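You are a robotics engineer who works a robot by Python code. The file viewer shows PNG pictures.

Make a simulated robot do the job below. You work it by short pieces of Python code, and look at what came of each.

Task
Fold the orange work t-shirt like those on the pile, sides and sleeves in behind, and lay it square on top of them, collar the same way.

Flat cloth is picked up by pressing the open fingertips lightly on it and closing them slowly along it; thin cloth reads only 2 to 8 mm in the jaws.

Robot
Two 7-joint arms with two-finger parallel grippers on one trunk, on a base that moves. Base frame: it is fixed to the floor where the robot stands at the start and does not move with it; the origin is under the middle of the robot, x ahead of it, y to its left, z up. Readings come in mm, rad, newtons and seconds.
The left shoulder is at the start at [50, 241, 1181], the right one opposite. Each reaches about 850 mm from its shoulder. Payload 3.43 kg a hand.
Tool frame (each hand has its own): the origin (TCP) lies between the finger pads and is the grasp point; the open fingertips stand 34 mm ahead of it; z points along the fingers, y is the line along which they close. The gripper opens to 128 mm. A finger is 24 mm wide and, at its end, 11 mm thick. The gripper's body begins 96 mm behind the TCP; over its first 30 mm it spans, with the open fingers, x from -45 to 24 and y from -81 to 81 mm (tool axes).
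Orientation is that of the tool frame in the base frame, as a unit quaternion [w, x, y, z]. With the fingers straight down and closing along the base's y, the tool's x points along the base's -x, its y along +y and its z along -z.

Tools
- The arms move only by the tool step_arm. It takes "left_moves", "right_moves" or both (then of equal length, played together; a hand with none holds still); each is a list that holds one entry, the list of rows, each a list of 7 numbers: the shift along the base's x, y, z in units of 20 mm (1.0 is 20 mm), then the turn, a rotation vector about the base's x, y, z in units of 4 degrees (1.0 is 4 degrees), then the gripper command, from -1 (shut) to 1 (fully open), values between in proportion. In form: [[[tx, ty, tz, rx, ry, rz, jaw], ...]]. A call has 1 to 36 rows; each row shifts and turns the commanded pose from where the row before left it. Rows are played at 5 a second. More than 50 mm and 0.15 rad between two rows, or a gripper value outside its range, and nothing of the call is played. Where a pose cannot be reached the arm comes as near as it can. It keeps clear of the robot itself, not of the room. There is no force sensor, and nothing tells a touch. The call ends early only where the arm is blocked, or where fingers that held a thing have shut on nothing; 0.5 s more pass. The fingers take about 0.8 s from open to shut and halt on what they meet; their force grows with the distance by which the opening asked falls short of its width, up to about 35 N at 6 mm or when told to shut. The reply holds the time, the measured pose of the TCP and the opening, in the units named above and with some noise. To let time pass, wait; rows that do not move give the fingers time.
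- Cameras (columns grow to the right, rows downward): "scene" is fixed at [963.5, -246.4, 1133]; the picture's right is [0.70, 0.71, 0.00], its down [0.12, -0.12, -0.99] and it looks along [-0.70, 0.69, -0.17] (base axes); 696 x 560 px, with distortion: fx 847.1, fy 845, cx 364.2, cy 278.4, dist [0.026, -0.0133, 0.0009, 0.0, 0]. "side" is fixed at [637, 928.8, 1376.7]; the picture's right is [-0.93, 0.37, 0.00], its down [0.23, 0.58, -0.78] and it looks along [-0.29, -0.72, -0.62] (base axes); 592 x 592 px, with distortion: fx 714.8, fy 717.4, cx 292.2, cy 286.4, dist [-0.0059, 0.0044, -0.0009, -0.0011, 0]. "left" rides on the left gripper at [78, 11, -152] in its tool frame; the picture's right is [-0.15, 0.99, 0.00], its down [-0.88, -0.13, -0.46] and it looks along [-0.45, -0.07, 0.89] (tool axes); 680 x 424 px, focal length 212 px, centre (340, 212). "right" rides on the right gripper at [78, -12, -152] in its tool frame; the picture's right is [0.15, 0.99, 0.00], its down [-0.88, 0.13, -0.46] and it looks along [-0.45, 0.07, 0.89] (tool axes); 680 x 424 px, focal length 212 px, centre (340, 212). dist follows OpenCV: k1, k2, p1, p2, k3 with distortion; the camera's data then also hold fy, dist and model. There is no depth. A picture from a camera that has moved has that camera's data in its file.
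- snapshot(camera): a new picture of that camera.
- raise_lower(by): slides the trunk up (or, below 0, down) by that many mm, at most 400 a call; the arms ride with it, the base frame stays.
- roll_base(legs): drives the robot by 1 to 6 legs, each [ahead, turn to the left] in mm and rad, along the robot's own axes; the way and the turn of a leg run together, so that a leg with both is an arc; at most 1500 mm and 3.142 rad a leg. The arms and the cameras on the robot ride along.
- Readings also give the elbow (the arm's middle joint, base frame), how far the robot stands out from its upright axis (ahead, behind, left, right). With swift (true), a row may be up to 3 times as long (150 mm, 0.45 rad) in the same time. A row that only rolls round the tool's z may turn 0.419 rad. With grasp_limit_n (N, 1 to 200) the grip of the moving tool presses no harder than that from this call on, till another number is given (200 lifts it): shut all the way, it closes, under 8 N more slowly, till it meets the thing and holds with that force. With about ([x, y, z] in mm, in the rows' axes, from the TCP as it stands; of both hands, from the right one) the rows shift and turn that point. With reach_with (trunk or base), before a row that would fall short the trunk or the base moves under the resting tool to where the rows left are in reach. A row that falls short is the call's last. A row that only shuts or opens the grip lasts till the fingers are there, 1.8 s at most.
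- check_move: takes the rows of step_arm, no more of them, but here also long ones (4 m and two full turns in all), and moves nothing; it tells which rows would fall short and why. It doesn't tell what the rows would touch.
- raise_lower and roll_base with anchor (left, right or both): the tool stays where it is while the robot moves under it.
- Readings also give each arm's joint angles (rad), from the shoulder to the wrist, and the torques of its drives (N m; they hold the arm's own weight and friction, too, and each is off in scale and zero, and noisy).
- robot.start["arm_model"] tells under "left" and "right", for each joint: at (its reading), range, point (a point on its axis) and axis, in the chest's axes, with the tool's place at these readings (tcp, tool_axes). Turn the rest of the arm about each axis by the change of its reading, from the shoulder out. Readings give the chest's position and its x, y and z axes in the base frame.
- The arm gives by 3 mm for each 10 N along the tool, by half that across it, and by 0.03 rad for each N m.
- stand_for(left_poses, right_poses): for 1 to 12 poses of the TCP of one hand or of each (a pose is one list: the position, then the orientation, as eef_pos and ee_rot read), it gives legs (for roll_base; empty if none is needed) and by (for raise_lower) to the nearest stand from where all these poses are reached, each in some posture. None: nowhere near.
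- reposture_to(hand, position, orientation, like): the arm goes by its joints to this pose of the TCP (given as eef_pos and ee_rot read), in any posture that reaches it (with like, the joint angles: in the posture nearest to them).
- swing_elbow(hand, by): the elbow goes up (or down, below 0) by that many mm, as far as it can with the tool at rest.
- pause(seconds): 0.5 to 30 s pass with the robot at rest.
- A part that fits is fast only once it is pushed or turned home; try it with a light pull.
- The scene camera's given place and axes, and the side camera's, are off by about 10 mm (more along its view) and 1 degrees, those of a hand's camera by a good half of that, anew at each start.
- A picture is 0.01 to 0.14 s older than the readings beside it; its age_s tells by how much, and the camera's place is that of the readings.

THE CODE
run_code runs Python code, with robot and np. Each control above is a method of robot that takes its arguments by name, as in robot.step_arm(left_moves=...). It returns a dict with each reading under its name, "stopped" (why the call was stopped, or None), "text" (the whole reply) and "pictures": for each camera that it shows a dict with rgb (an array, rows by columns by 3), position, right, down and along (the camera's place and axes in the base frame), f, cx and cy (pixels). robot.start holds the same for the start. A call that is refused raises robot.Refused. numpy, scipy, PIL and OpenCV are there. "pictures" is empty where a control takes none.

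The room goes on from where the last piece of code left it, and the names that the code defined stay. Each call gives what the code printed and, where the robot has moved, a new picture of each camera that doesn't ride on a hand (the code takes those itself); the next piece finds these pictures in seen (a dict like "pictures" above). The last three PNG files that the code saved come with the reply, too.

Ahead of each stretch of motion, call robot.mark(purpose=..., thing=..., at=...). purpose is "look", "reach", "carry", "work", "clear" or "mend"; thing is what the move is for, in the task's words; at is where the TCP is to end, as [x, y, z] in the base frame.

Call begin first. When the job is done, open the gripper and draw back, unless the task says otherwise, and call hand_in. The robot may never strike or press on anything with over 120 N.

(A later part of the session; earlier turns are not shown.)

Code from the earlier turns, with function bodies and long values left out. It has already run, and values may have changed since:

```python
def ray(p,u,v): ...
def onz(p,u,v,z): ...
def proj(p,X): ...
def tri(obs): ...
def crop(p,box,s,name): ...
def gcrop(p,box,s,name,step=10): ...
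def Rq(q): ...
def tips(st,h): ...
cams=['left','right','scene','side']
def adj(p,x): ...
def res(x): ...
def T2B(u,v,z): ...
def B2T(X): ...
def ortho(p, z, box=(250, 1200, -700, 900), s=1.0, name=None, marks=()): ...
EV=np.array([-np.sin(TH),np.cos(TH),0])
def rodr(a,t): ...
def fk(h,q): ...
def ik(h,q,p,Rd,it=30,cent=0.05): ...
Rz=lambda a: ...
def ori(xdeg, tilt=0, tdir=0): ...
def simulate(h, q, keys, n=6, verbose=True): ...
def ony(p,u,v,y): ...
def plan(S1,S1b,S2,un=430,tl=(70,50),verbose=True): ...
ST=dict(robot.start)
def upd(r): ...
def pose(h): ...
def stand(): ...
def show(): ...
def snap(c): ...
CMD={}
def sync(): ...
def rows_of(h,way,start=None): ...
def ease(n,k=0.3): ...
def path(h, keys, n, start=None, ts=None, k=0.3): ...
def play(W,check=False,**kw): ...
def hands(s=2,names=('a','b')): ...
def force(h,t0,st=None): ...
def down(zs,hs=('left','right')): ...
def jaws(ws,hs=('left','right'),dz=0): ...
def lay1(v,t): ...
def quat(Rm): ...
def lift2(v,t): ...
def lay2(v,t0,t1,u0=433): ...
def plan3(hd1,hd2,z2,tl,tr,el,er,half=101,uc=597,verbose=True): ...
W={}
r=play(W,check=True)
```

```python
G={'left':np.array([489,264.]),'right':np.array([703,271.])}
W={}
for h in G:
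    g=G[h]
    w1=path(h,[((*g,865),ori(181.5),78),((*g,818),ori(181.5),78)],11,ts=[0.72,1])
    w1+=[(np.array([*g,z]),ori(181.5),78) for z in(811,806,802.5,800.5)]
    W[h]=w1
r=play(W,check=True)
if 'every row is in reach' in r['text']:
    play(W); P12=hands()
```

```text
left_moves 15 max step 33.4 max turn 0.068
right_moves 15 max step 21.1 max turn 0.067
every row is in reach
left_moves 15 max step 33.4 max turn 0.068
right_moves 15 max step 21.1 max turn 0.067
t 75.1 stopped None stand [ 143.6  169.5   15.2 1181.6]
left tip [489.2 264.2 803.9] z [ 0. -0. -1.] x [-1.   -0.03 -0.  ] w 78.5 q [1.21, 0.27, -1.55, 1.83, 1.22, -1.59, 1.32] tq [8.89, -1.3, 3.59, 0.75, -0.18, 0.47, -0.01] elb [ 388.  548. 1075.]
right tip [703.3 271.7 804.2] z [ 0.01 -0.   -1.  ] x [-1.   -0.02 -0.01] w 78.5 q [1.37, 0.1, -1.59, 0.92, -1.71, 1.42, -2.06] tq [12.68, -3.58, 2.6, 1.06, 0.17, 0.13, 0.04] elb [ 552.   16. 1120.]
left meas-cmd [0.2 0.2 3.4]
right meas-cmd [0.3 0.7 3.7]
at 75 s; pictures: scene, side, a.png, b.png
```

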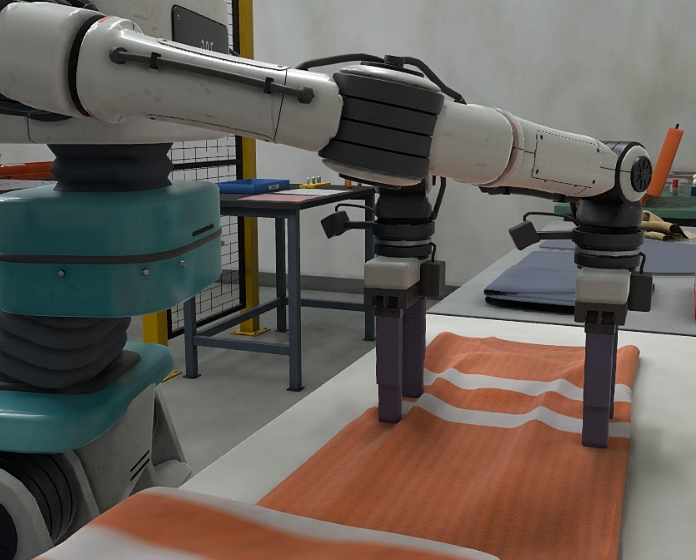

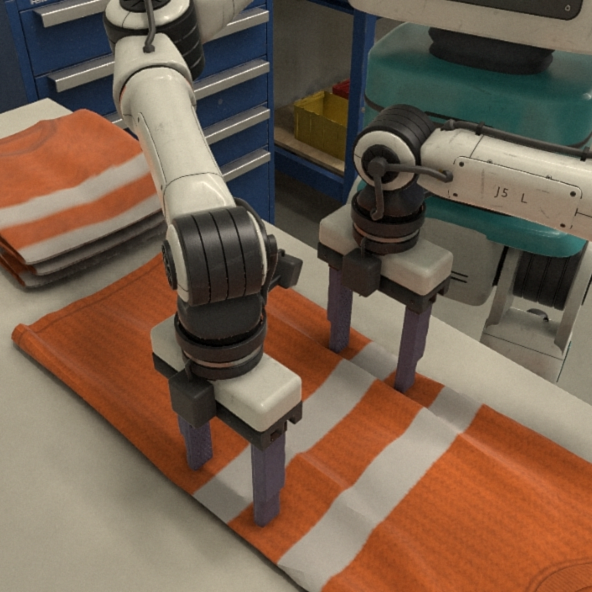

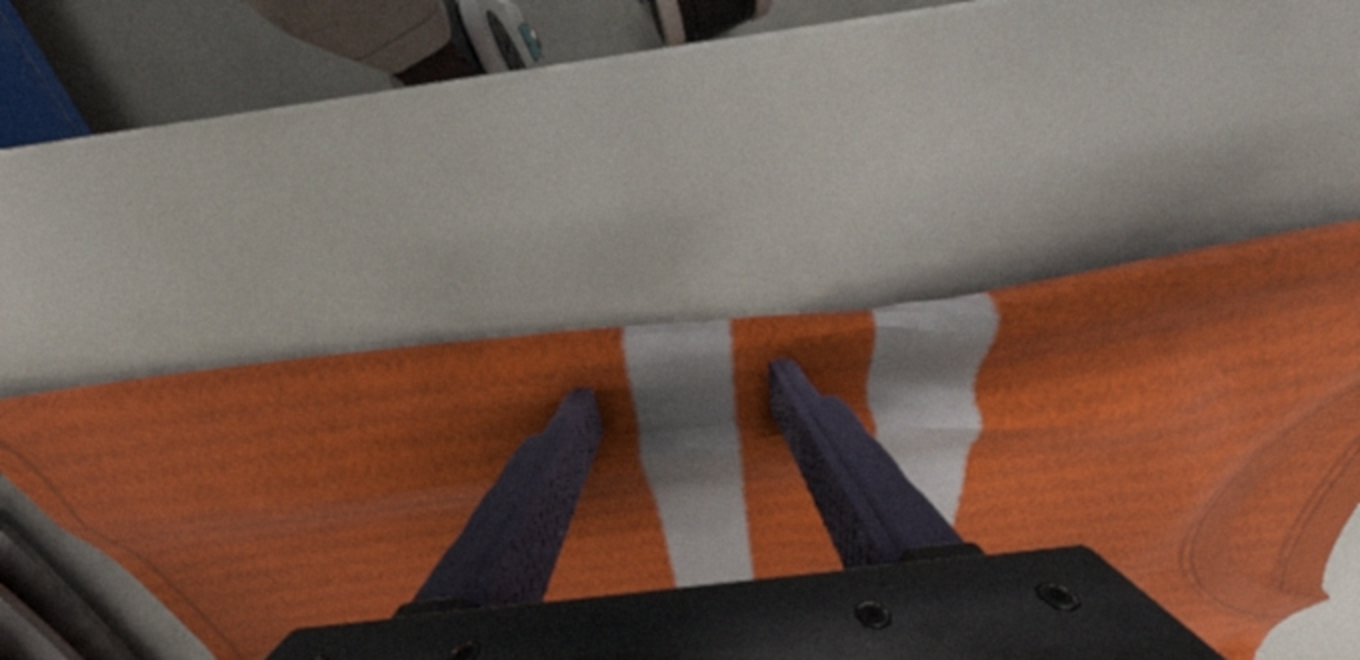

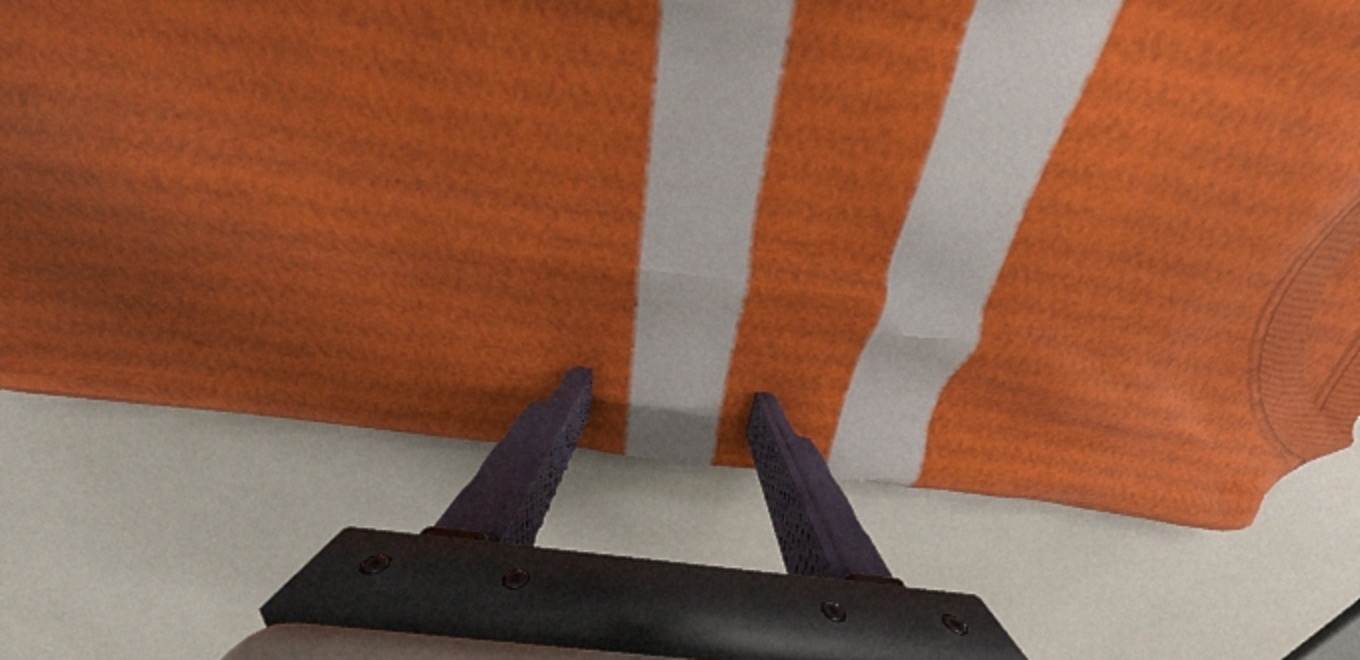

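```python
robot.mark(purpose='work',thing='orange work t-shirt: pinch the middle line',at=T2B(489,264,838).round().tolist())
play(jaws([71,64,57,50,43,36,29,22,15,8,0,0],dz=0.3))
P13={c:snap(c) for c in cams}
gcrop(P13['side'],(120,280,520,592),3,'a.png',step=40)
gcrop(P13['left'],(200,100,480,300),4,'b.png',step=40)
gcrop(P13['right'],(200,60,480,300),4,'c.png',step=40)
```

```text
left_moves 12 max step 0.3 max turn 0.0
right_moves 12 max step 0.3 max turn 0.0
t 81.4 stopped stopped in row 9 (right hand): the held thing left the tool; the commanded pose is now the measured one stand [ 143.6  169.5   15.2 1181.2]
left tip [490.1 263.7 805.7] z [ 0.01 -0.01 -1.  ] x [-1.   -0.02 -0.01] w 13.0 q [1.21, 0.28, -1.54, 1.84, 1.22, -1.58, 1.32] tq [11.49, -0.8, 5.25, 1.36, -0.1, 0.16, 0.0] elb [ 388.  549. 1075.]
right tip [703.5 272.  805.2] z [ 0.  0. -1.] x [-1.   -0.02 -0.  ] w 13.7 q [1.38, 0.1, -1.59, 0.92, -1.7, 1.42, -2.06] tq [13.84, -3.18, 3.32, 0.75, -0.09, 0.02, 0.03] elb [ 552.   16. 1121.]
left meas-cmd [ 1.1 -0.3  4.9]
right meas-cmd [0.5 1.  4.4]
at 82 s; pictures: scene, side, a.png, b.png, c.png
```

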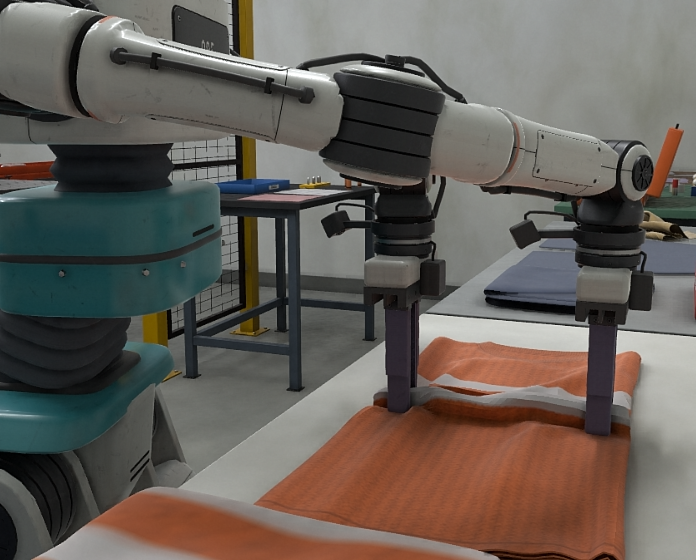

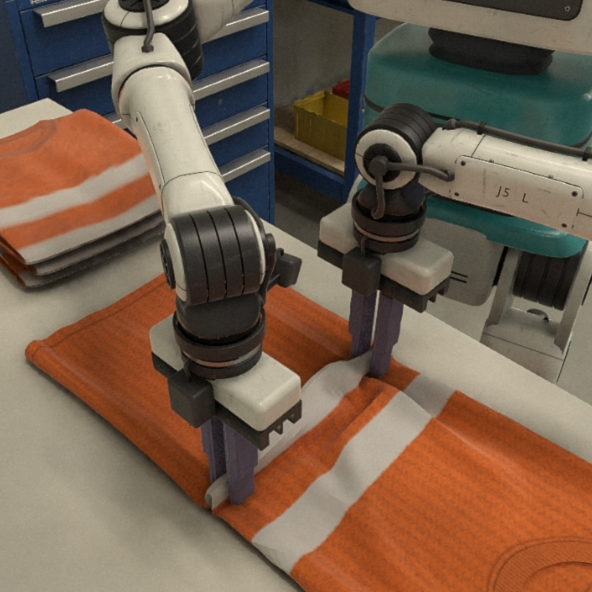

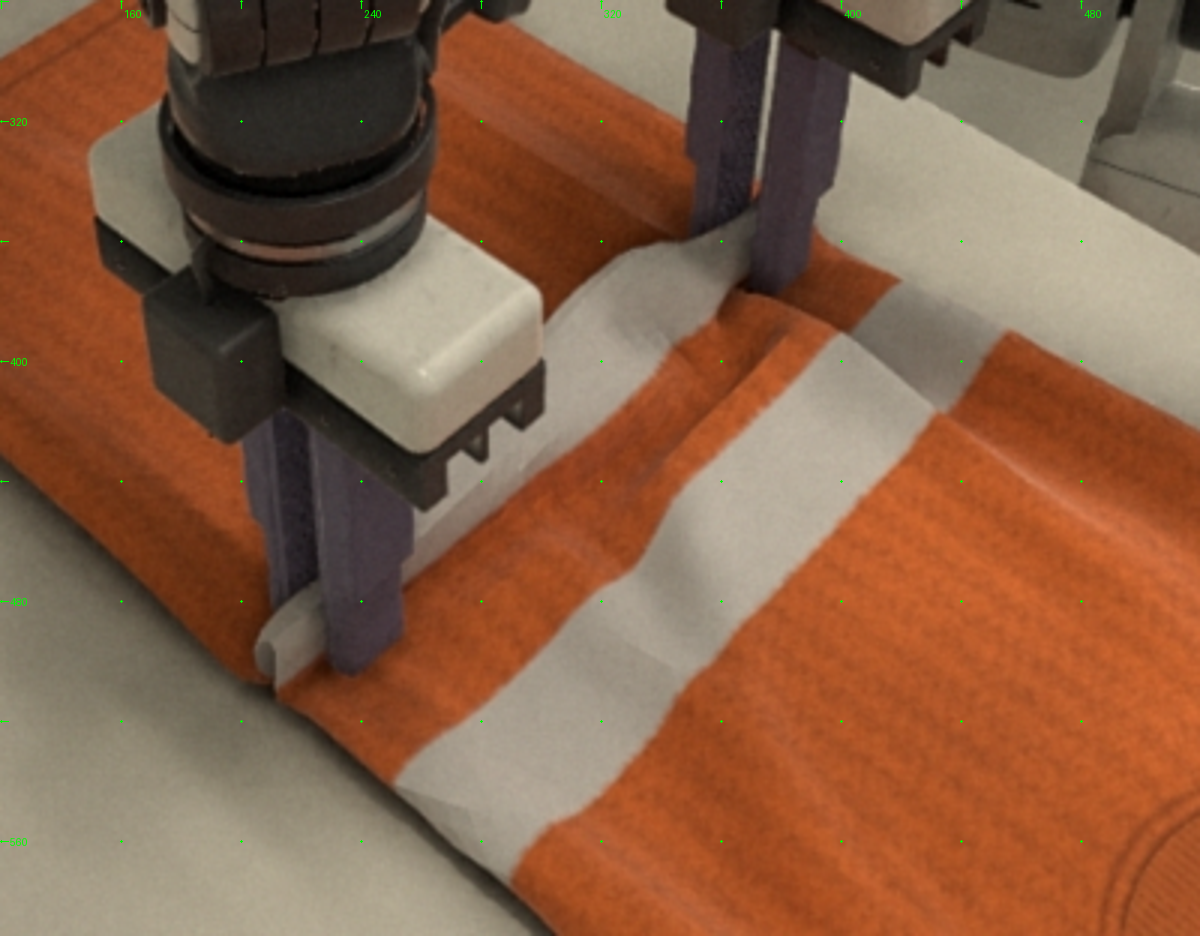

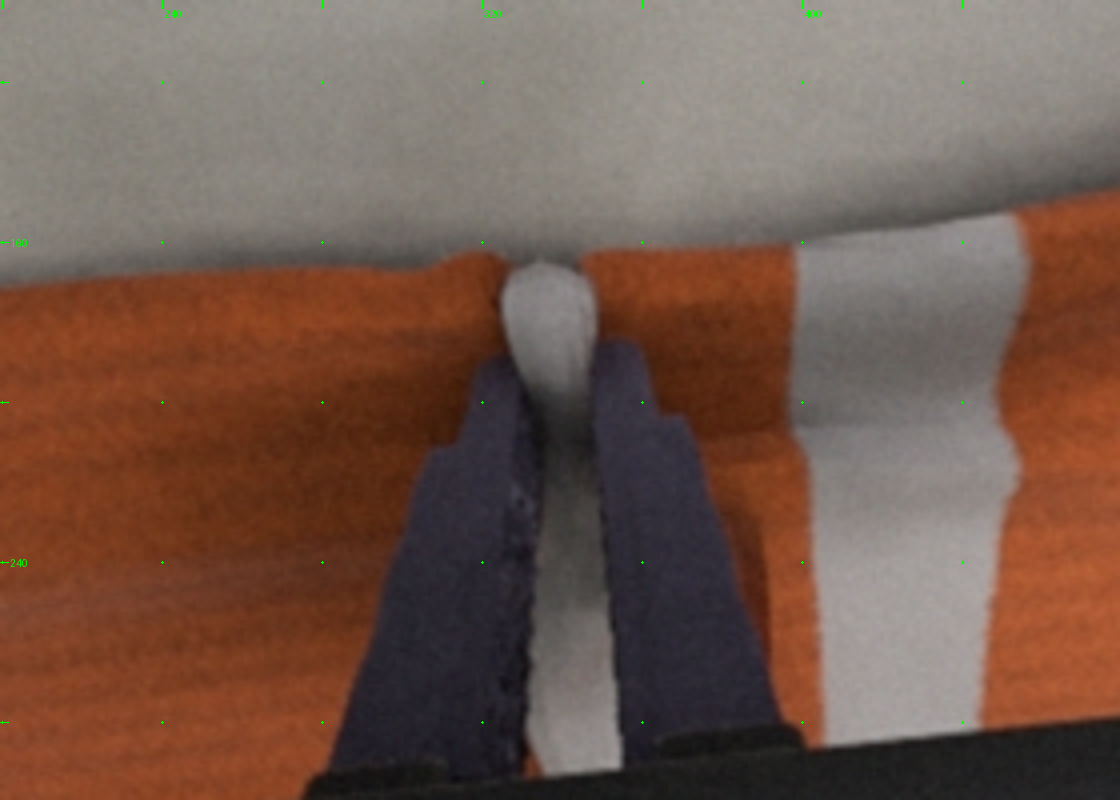

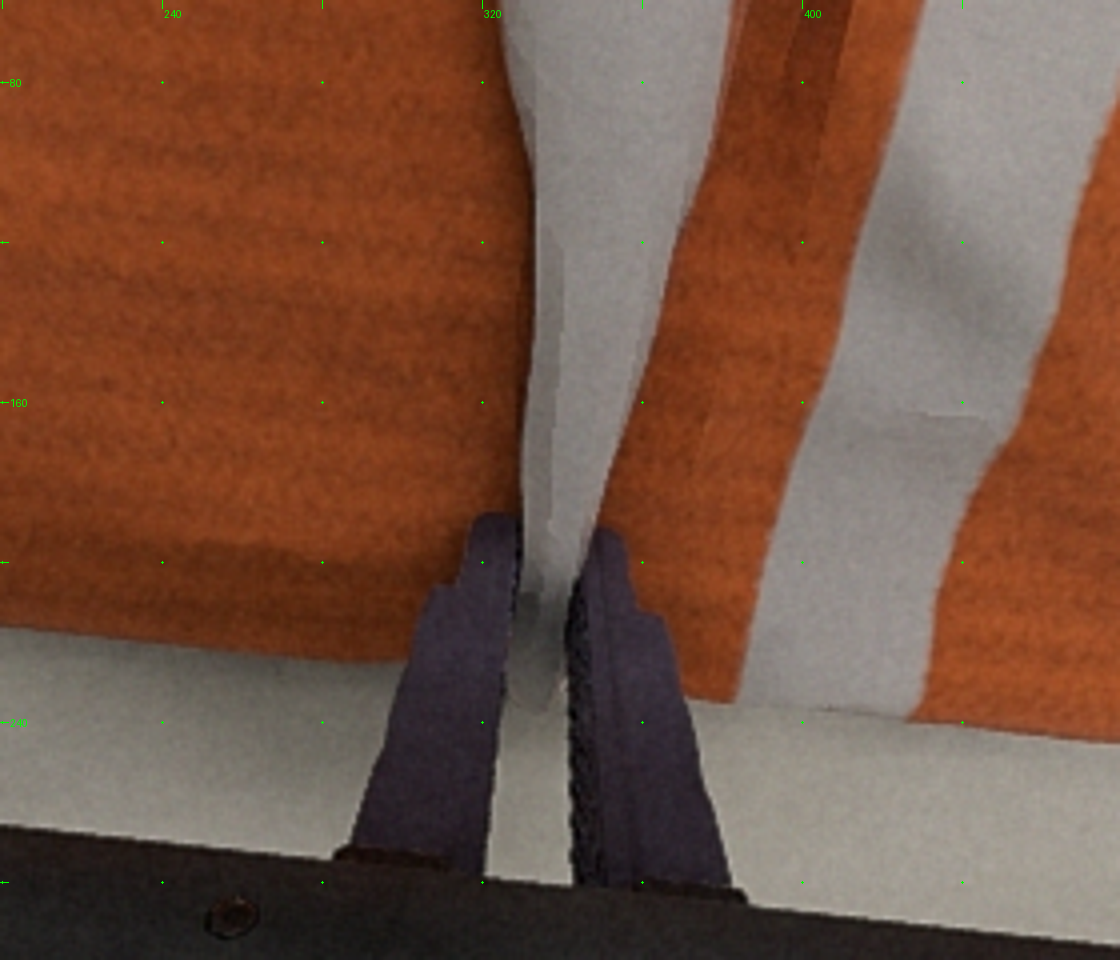

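```python
sync()
play(jaws([6,0,0],dz=-2))
P13={c:snap(c) for c in cams}
gcrop(P13['side'],(120,280,520,592),3,'a.png',step=40)
gcrop(P13['scene'],(340,320,680,480),4,'b.png',step=40)
```

```text
left_moves 3 max step 2.0 max turn 0.0
right_moves 3 max step 2.0 max turn 0.0
t 83.0 stopped None stand [ 143.6  169.5   15.2 1181.4]
left tip [490.  263.3 805.1] z [ 0.01 -0.01 -1.  ] x [-1.   -0.02 -0.01] w 8.8 q [1.21, 0.28, -1.54, 1.84, 1.21, -1.58, 1.32] tq [10.42, -0.46, 4.25, 1.13, 0.11, -0.04, 0.02] elb [ 387.  550. 1075.]
right tip [703.  272.1 805.7] z [ 0.01  0.   -1.  ] x [-1.   -0.02 -0.01] w 7.3 q [1.38, 0.1, -1.59, 0.93, -1.71, 1.42, -2.06] tq [11.84, -1.98, 2.65, 0.83, -0.03, -0.22, -0.06] elb [ 553.   16. 1121.]
left meas-cmd [-0.1 -0.4  1.4]
right meas-cmd [-0.5  0.1  2.5]
at 83 s; pictures: scene, side, a.png, b.png
```

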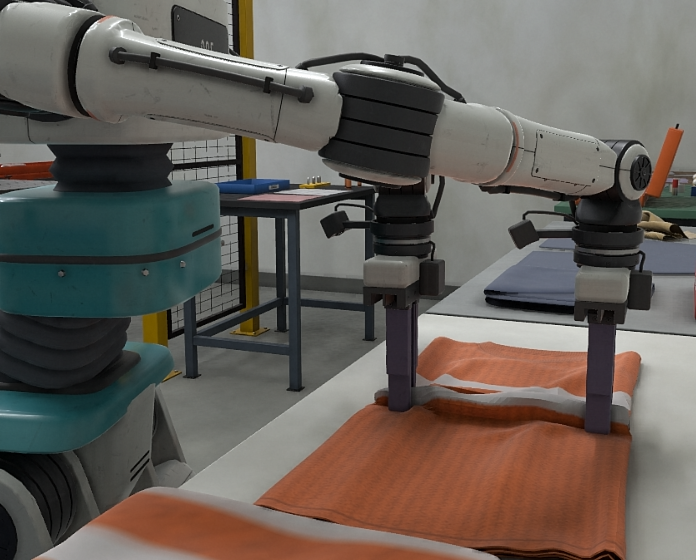

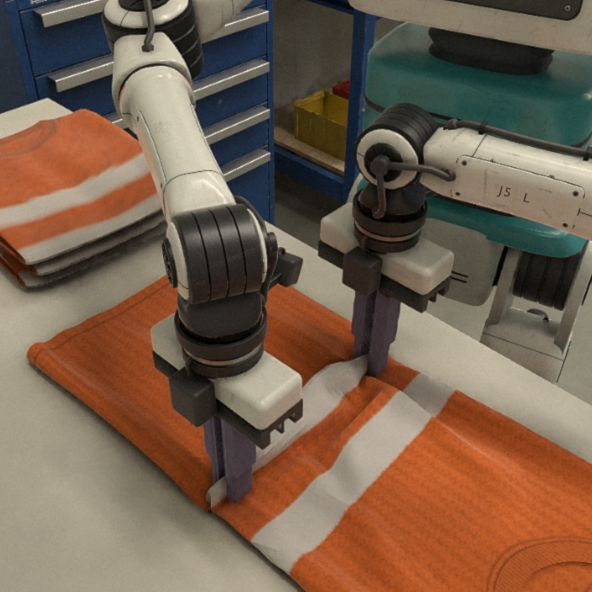

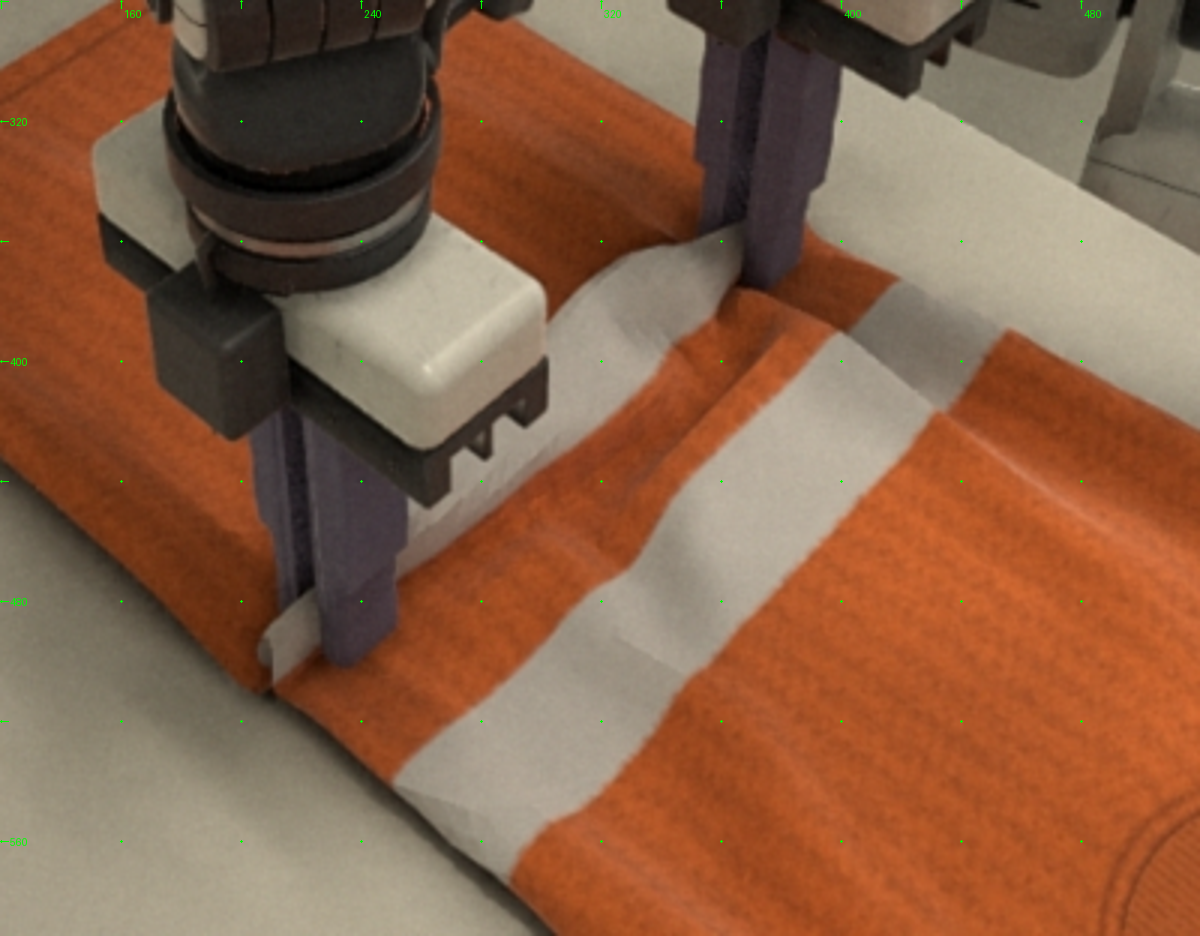

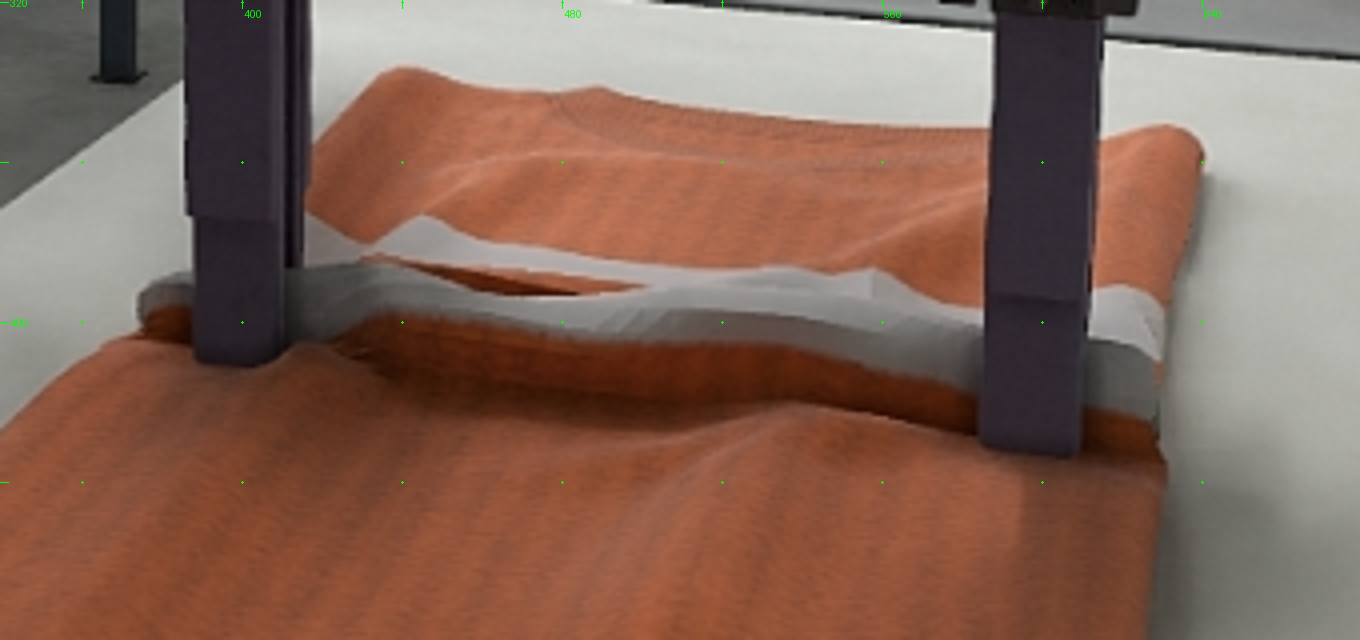

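```python
CEN=np.array([596.5,267.5]); HALF=110.; A0=2.2   # line from the left to the right hand, degrees
def pair(c,a,t,half=None,tl=None):
    # c: middle between the fingertips; a: turn of the fold line from where it was pinched; t: lean of the fingers
    half=half or HALF; out={}
    for h,sg,tt in(('left',-1,t if tl is None else tl),('right',1,t)):
        out[h]=(np.array(c,float)+Rz(a+A0)@[sg*half,0,0],Rz(a)@ori(181.5,tt,91.5),0)
    return out
ks=[pair((*CEN,860),0,0),pair((*CEN,1050),0,10),pair((*CEN,1212),0,24)]
W={h:path(h,[k[h] for k in ks],28,k=0.25) for h in('left','right')}
robot.mark(purpose='work',thing='orange work t-shirt: lift the middle line so the lower half hangs behind',at=T2B(487,250,1243).round().tolist())
r=play(W,check=True)
if 'every row is in reach' in r['text']:
    play(W); P14=hands()
```

```text
left_moves 28 max step 18.1 max turn 0.027
right_moves 28 max step 18.1 max turn 0.027
every row is in reach
left_moves 28 max step 18.1 max turn 0.027
right_moves 28 max step 18.1 max turn 0.027
t 89.6 stopped None stand [ 143.6  169.5   15.2 1182. ]
left tip [ 486.2  263.3 1210.3] z [-0.01  0.41 -0.91] x [-1.   -0.03  0.  ] w 8.4 q [2.49, -0.13, -1.77, 1.23, 2.31, -1.99, 1.0] tq [10.39, 5.7, 3.55, -4.12, -0.22, -0.42, 0.0] elb [ 326.  403. 1423.]
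right tip [ 705.6  272.  1210.2] z [-0.01  0.41 -0.91] x [-1.   -0.03 -0.  ] w 7.3 q [1.92, 0.23, -1.18, 0.85, -1.35, 1.8, -2.12] tq [14.35, -0.82, 3.71, 0.62, 0.46, -0.29, -0.02] elb [ 544.  -30. 1295.]
left meas-cmd [-0.4  0.1 -1.7]
right meas-cmd [-0.8  0.3 -1.8]
at 90 s; pictures: scene, side, a.png, b.png
```

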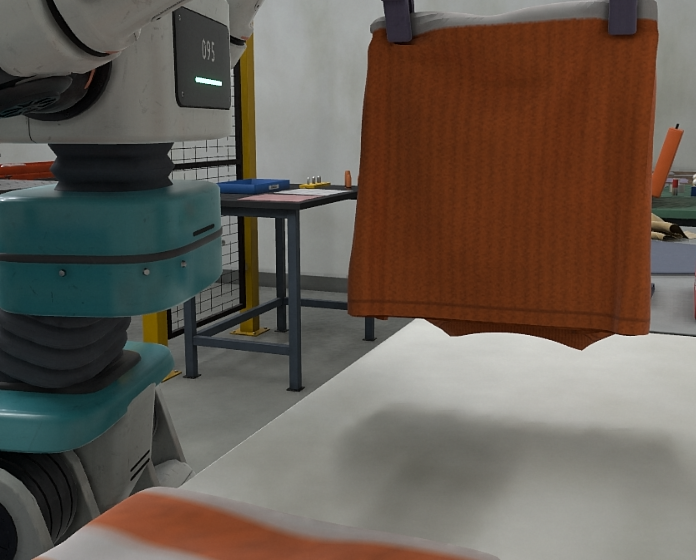

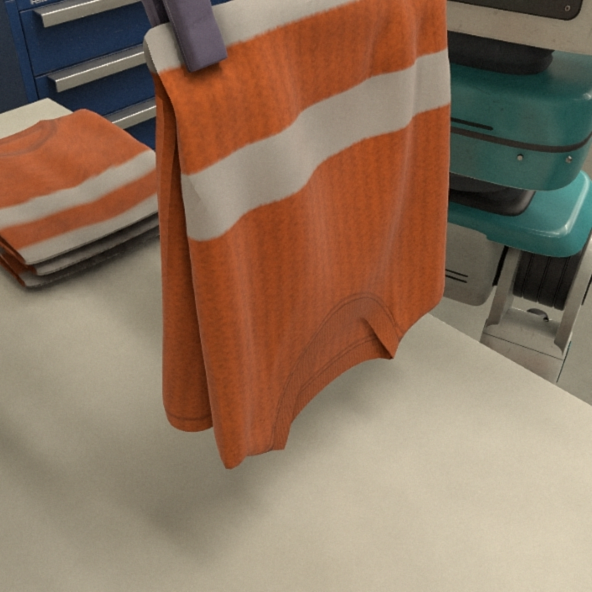

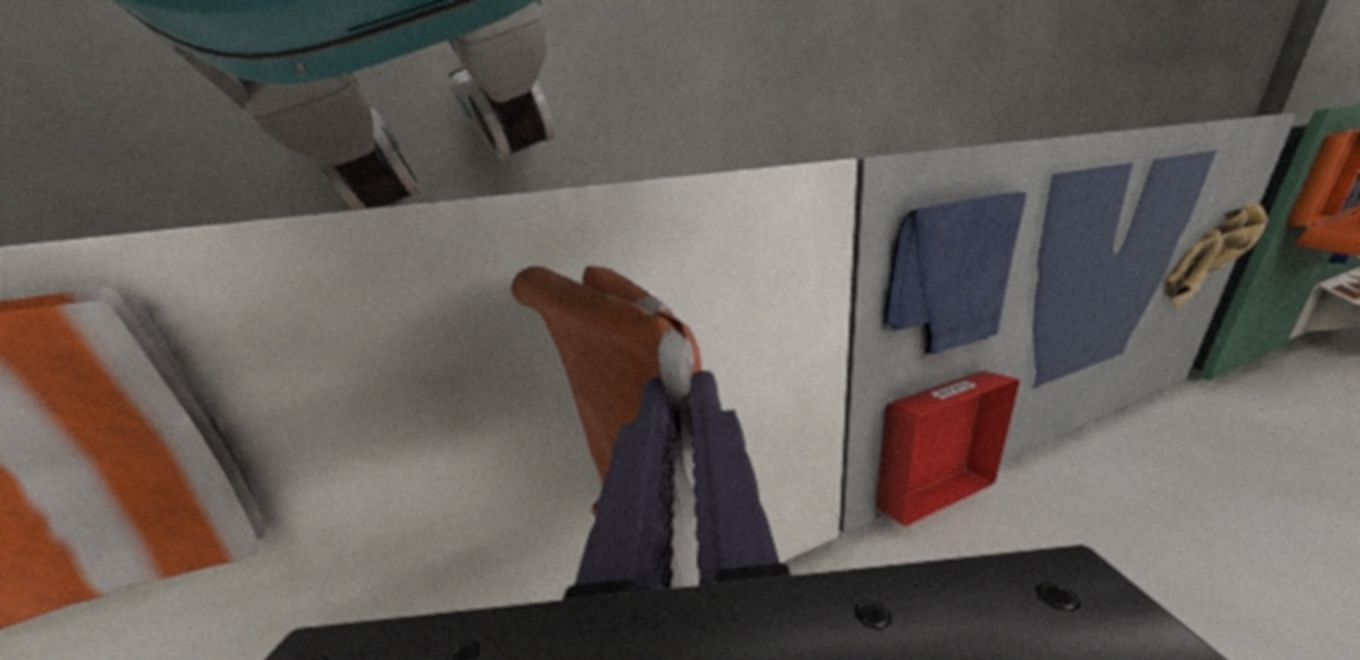

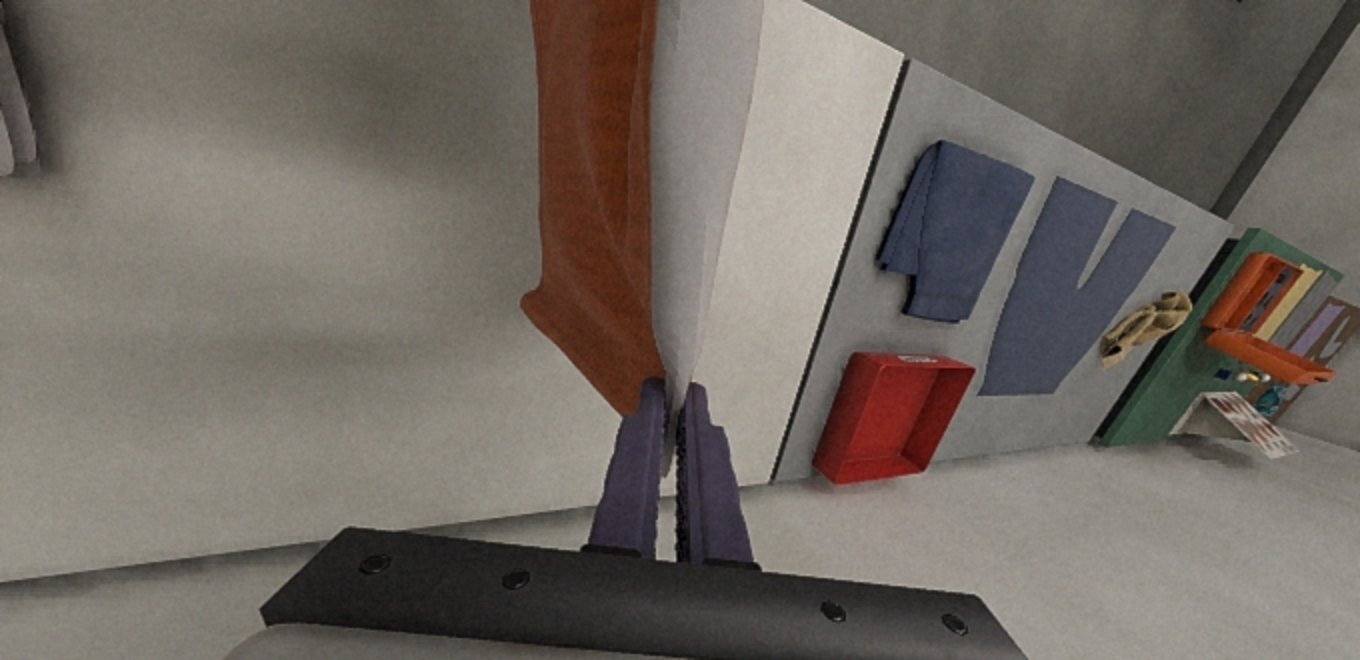

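```python
sc=snap('scene'); sd=snap('side')
def onv(p,u,v,V):
    o,d=ray(p,u,v); t=(V-o@EV)/(d@EV); return B2T(o+d*t)
for n,a,b in[('colF',(583,350),(284,450)),('colN',(449,335),(393,359)),('hemF',(649,334),(168,423))]:
    X,r=tri([(sc,*a),(sd,*b)]); print(n,B2T(X).round(),r)
for V in(230,250): print(V,'hemN',onv(sc,348,316,V).round(),'hemF',onv(sc,649,334,V).round(),'topN',onv(sc,371,25,265).round(),'topF',onv(sc,657,10,272).round())
gcrop(sc,(330,0,680,370),3,'a.png',step=40)
gcrop(sd,(120,0,480,490),3,'b.png',step=40)
ortho(P14['left'],849,box=(330,780,-500,0),s=2,name='c.png')
```

```text
colF [681. 316. 877.] [array([-0.3, -0.2]), array([-0.3,  0.4])]
colN [529. 317. 879.] [array([-0.1, -0.1]), array([-0.1,  0.2])]
hemF [750. 250. 917.] [array([-0.4, -0.2]), array([-0.4,  0.4])]
230 hemN [438. 230. 913.] hemF [751. 230. 921.] topN [ 451.  265. 1224.] topF [ 738.  272. 1227.]
250 hemN [430. 250. 908.] hemF [750. 250. 916.] topN [ 451.  265. 1224.] topF [ 738.  272. 1227.]
at 90 s; pictures: a.png, b.png, c.png
```

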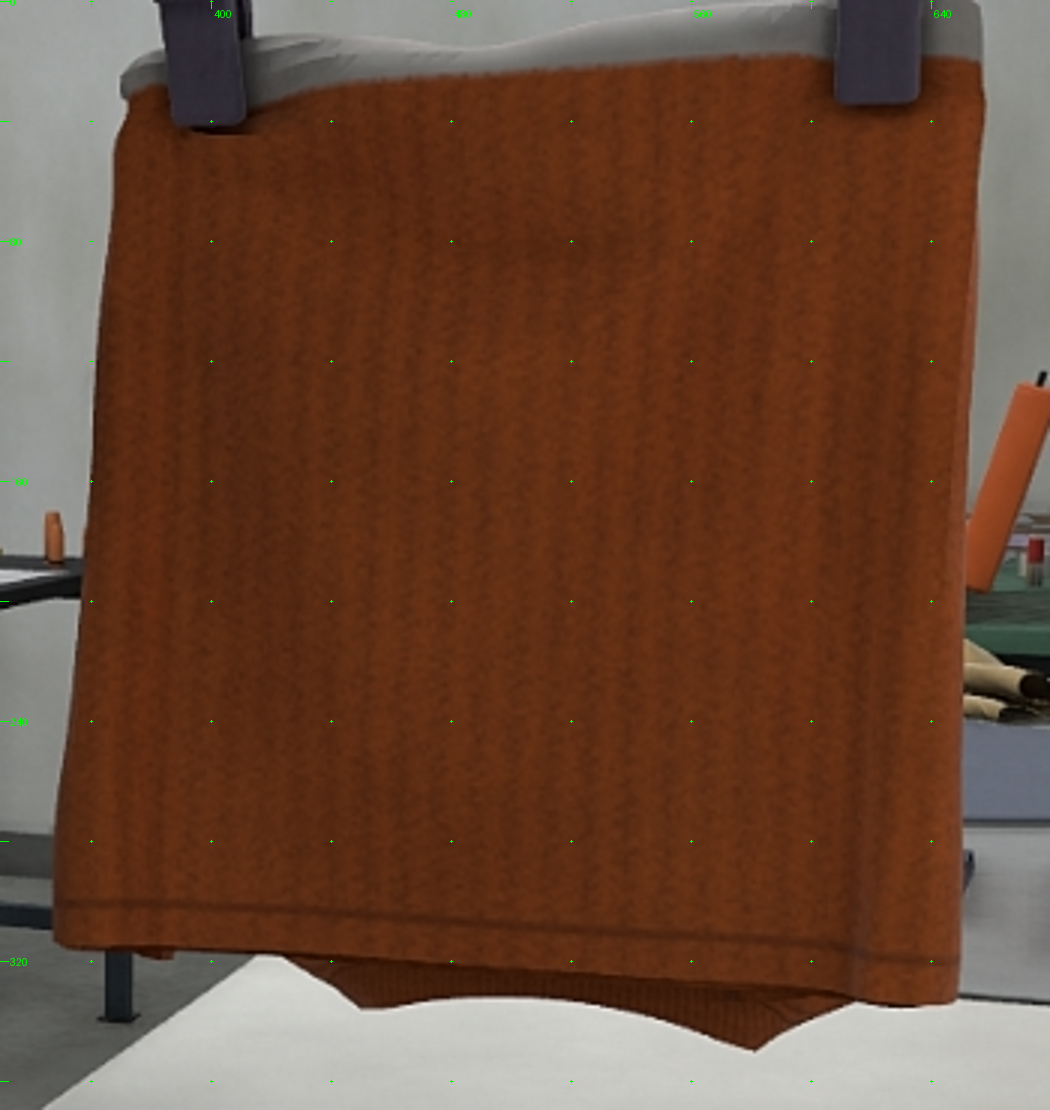

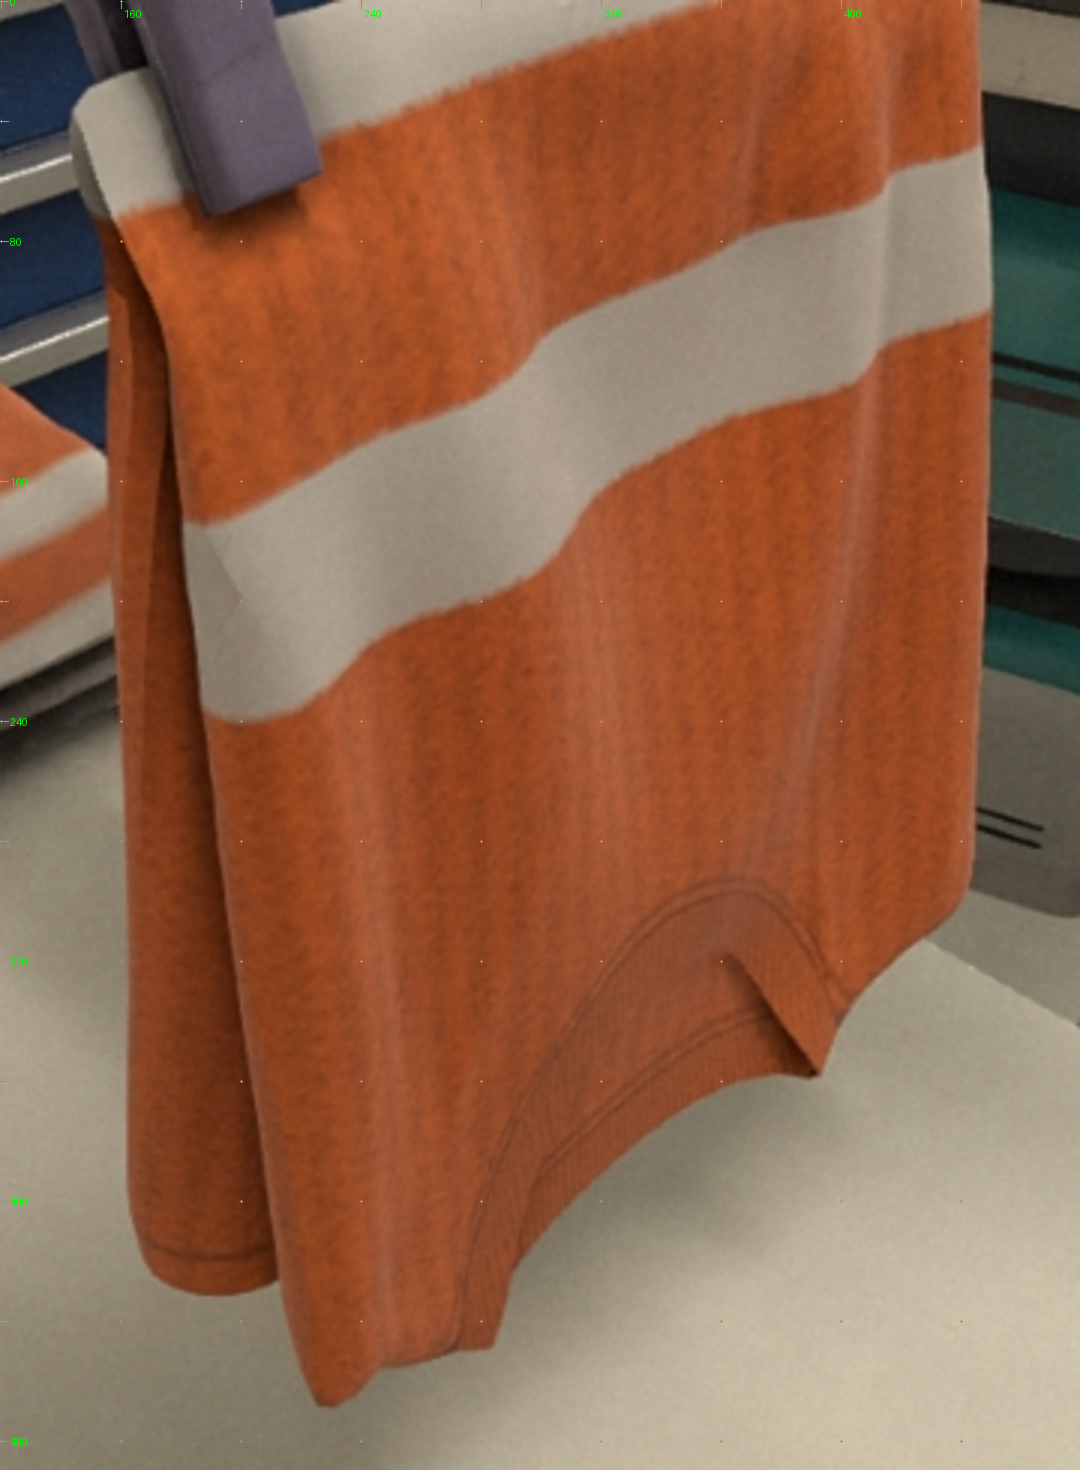

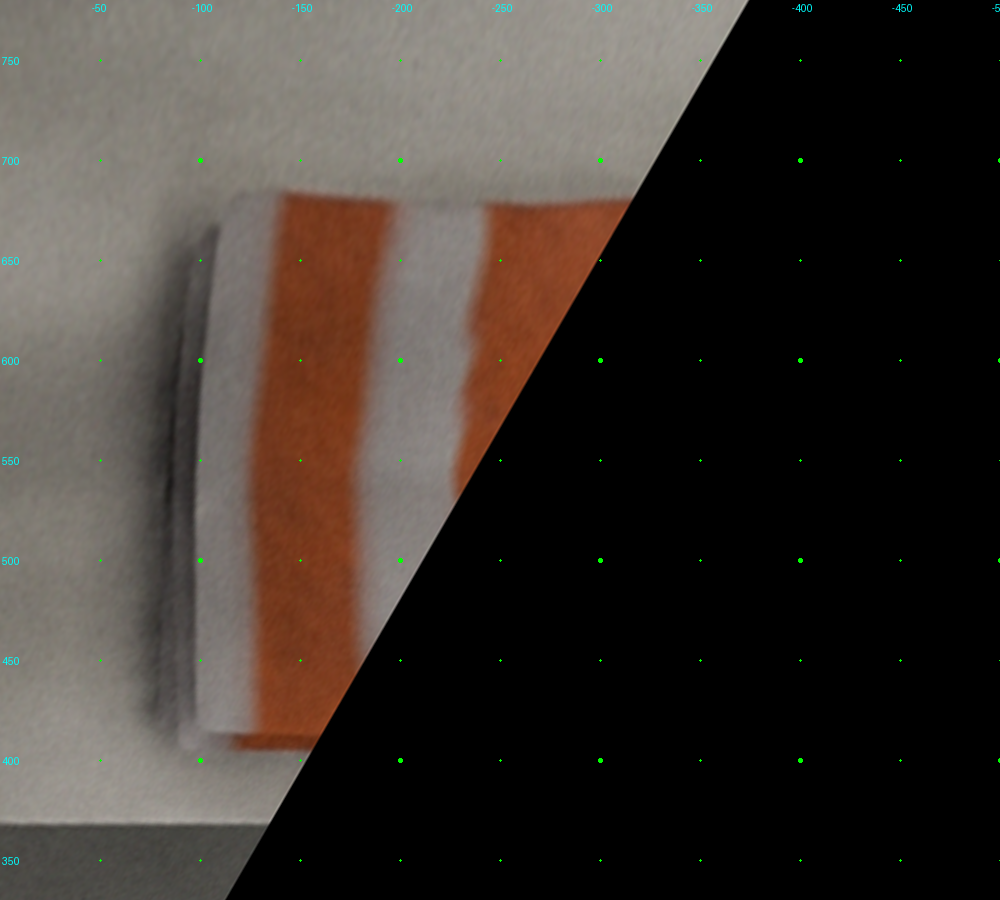

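```python
robot.mark(purpose='carry',thing='folded orange t-shirt to the pile',at=T2B(645,-136,900).round().tolist())
hd0=stand()[2]
upd(robot.roll_base(legs=[[0,float(np.radians(-68))]])); show()
for h in('left','right'): CMD[h]=(*pose(h),0)
DA=stand()[2]-hd0; c1=(CMD['left'][0]+CMD['right'][0])/2; print(DA,c1)
P15=hands()
```

```text
t 93.4 stopped None stand [ 141.1  165.2  -54.1 1182. ]
left tip [ 356.5 -118.9 1210.3] z [ 0.38  0.16 -0.91] x [-0.38  0.92  0.  ] w 7.8 q [2.49, -0.13, -1.77, 1.22, 2.31, -1.99, 1.0] tq [10.14, 5.84, 3.36, -3.88, -0.15, -0.36, -0.05] elb [ 430.   81. 1422.]
right tip [ 444.2 -320.3 1210.4] z [ 0.38  0.16 -0.91] x [-0.38  0.92  0.  ] w 7.1 q [1.92, 0.22, -1.18, 0.84, -1.35, 1.8, -2.13] tq [14.98, -2.06, 3.14, -0.04, 0.25, -0.23, 0.07] elb [ 105. -276. 1295.]
-69.3278932108296 [ 400.35834581 -219.59969914 1210.338824  ]
at 94 s; pictures: scene, side, a.png, b.png
```

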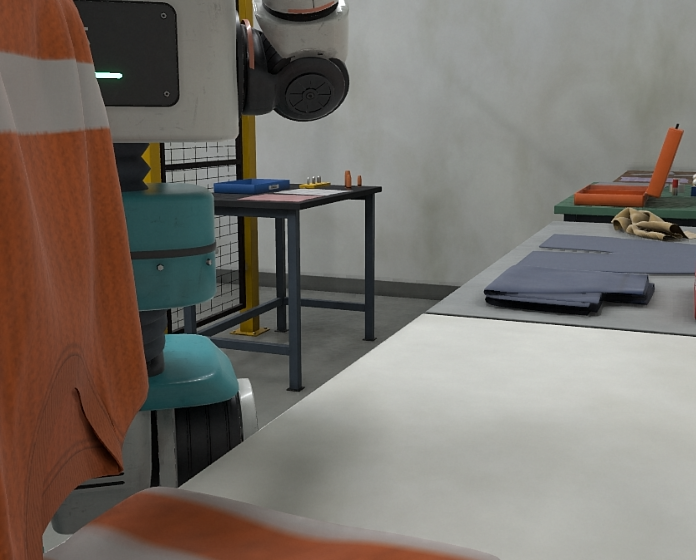

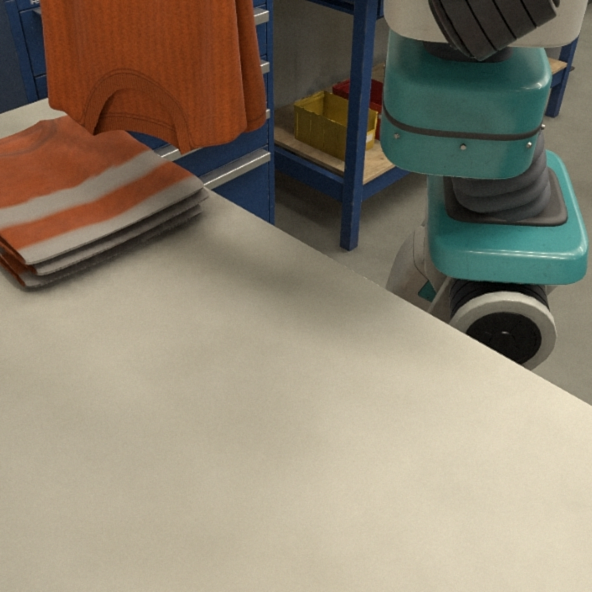

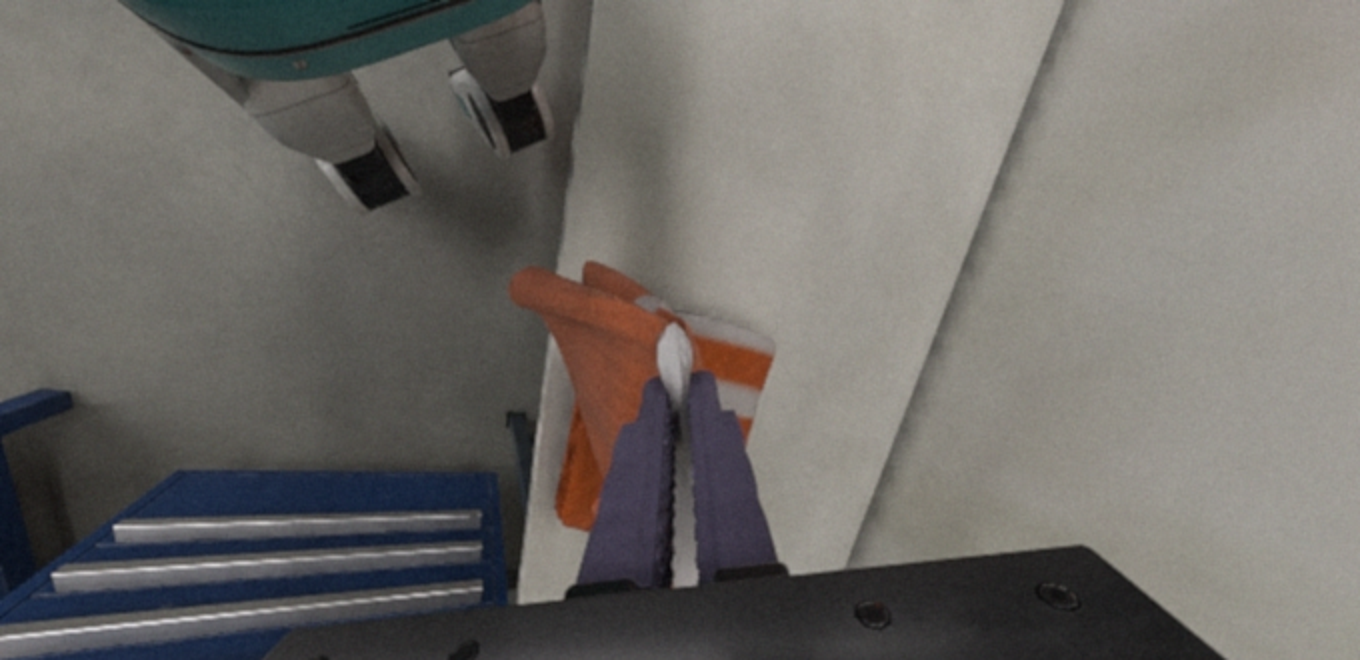

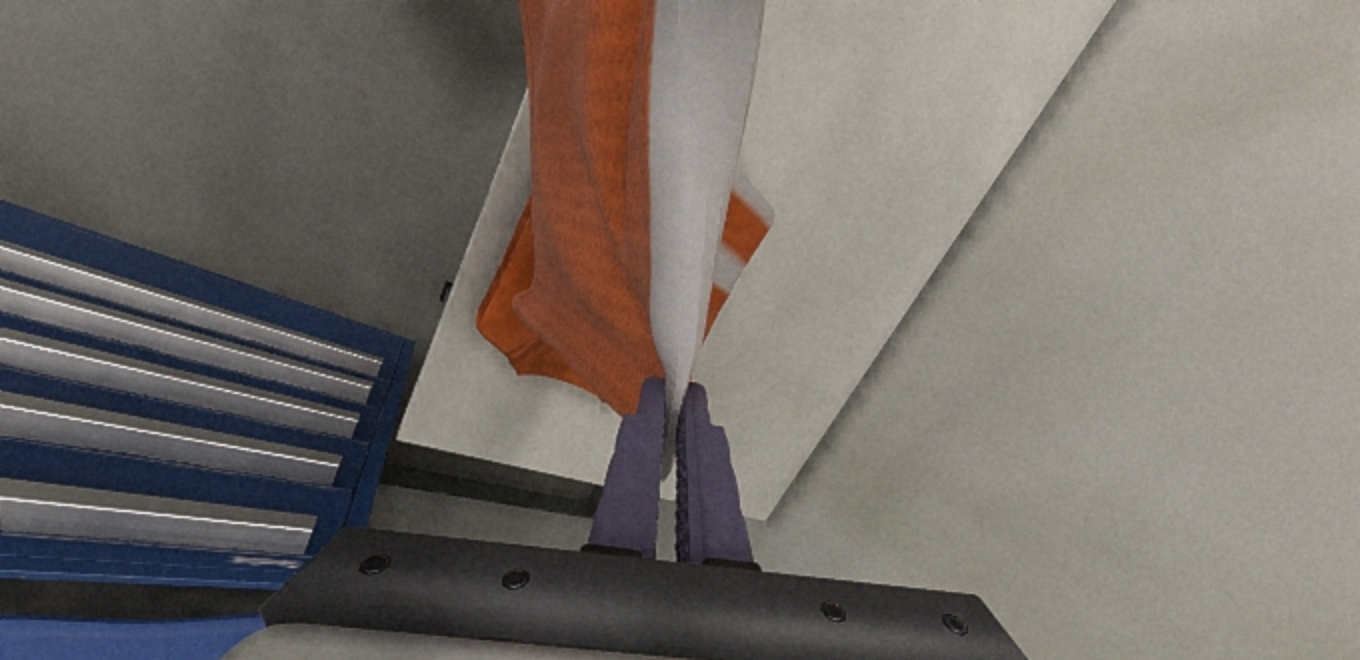

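```python
AF=-181.5-A0
def turnpath(n,tl,tr,cend=(538,-448,1200)):
    W={'left':[],'right':[]}; cend=np.array(cend,float)
    for s in ease(n,0.3):
        c=c1+(cend-c1)*s; c[2]+=2*(1-s)
        k=pair(c,DA+(AF-DA)*s,24+(tr-24)*s,tl=24+(tl-24)*s)
        for h in W: W[h].append(k[h])
    return W
def laykeys(tl,tr,el,er):
    pts=[(-432,1150),(-360,1112),(-280,1048),(-202,968),(-154,908),(-131,874)]
    ks=[]
    for i,(v,z) in enumerate(pts):
        s=(v+448)/(448-131); u=547+(v+131)*np.tan(np.radians(1.6))
        ks.append(pair((u,v,z),AF,tr+(er-tr)*s,tl=tl+(el-tl)*s))
    return ks
for tl,tr,el,er in((55,45,42,38),(62,40,40,30)):
    W=turnpath(22,tl,tr); ks=laykeys(tl,tr,el,er)
    W2={h:W[h]+path(h,[k[h] for k in ks],14,start=W[h][-1],k=0.1) for h in W}
    print(tl,tr,el,er); play(W2,check=True)
print((W['left'][0][0]-CMD['left'][0]).round(1),(W['right'][0][0]-CMD['right'][0]).round(1))
```

```text
55 45 42 38
left_moves 36 max step 38.6 max turn 0.122
right_moves 36 max step 38.9 max turn 0.12
right hand would fall short: row 36 (row 36: the arm would meet the robot's body; short by 9.0 mm and 0.0 rad; the last pose is in reach with the trunk moved by -50.0 mm; with reach_with the robot looks for a place from which the rows are in reach)
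62 40 40 30
left_moves 36 max step 38.2 max turn 0.124
right_moves 36 max step 38.7 max turn 0.119
every row is in reach
[ 5.  -1.   1.9] [-1.9 -4.3  1.8]
at 98 s; pictures: scene, side
```

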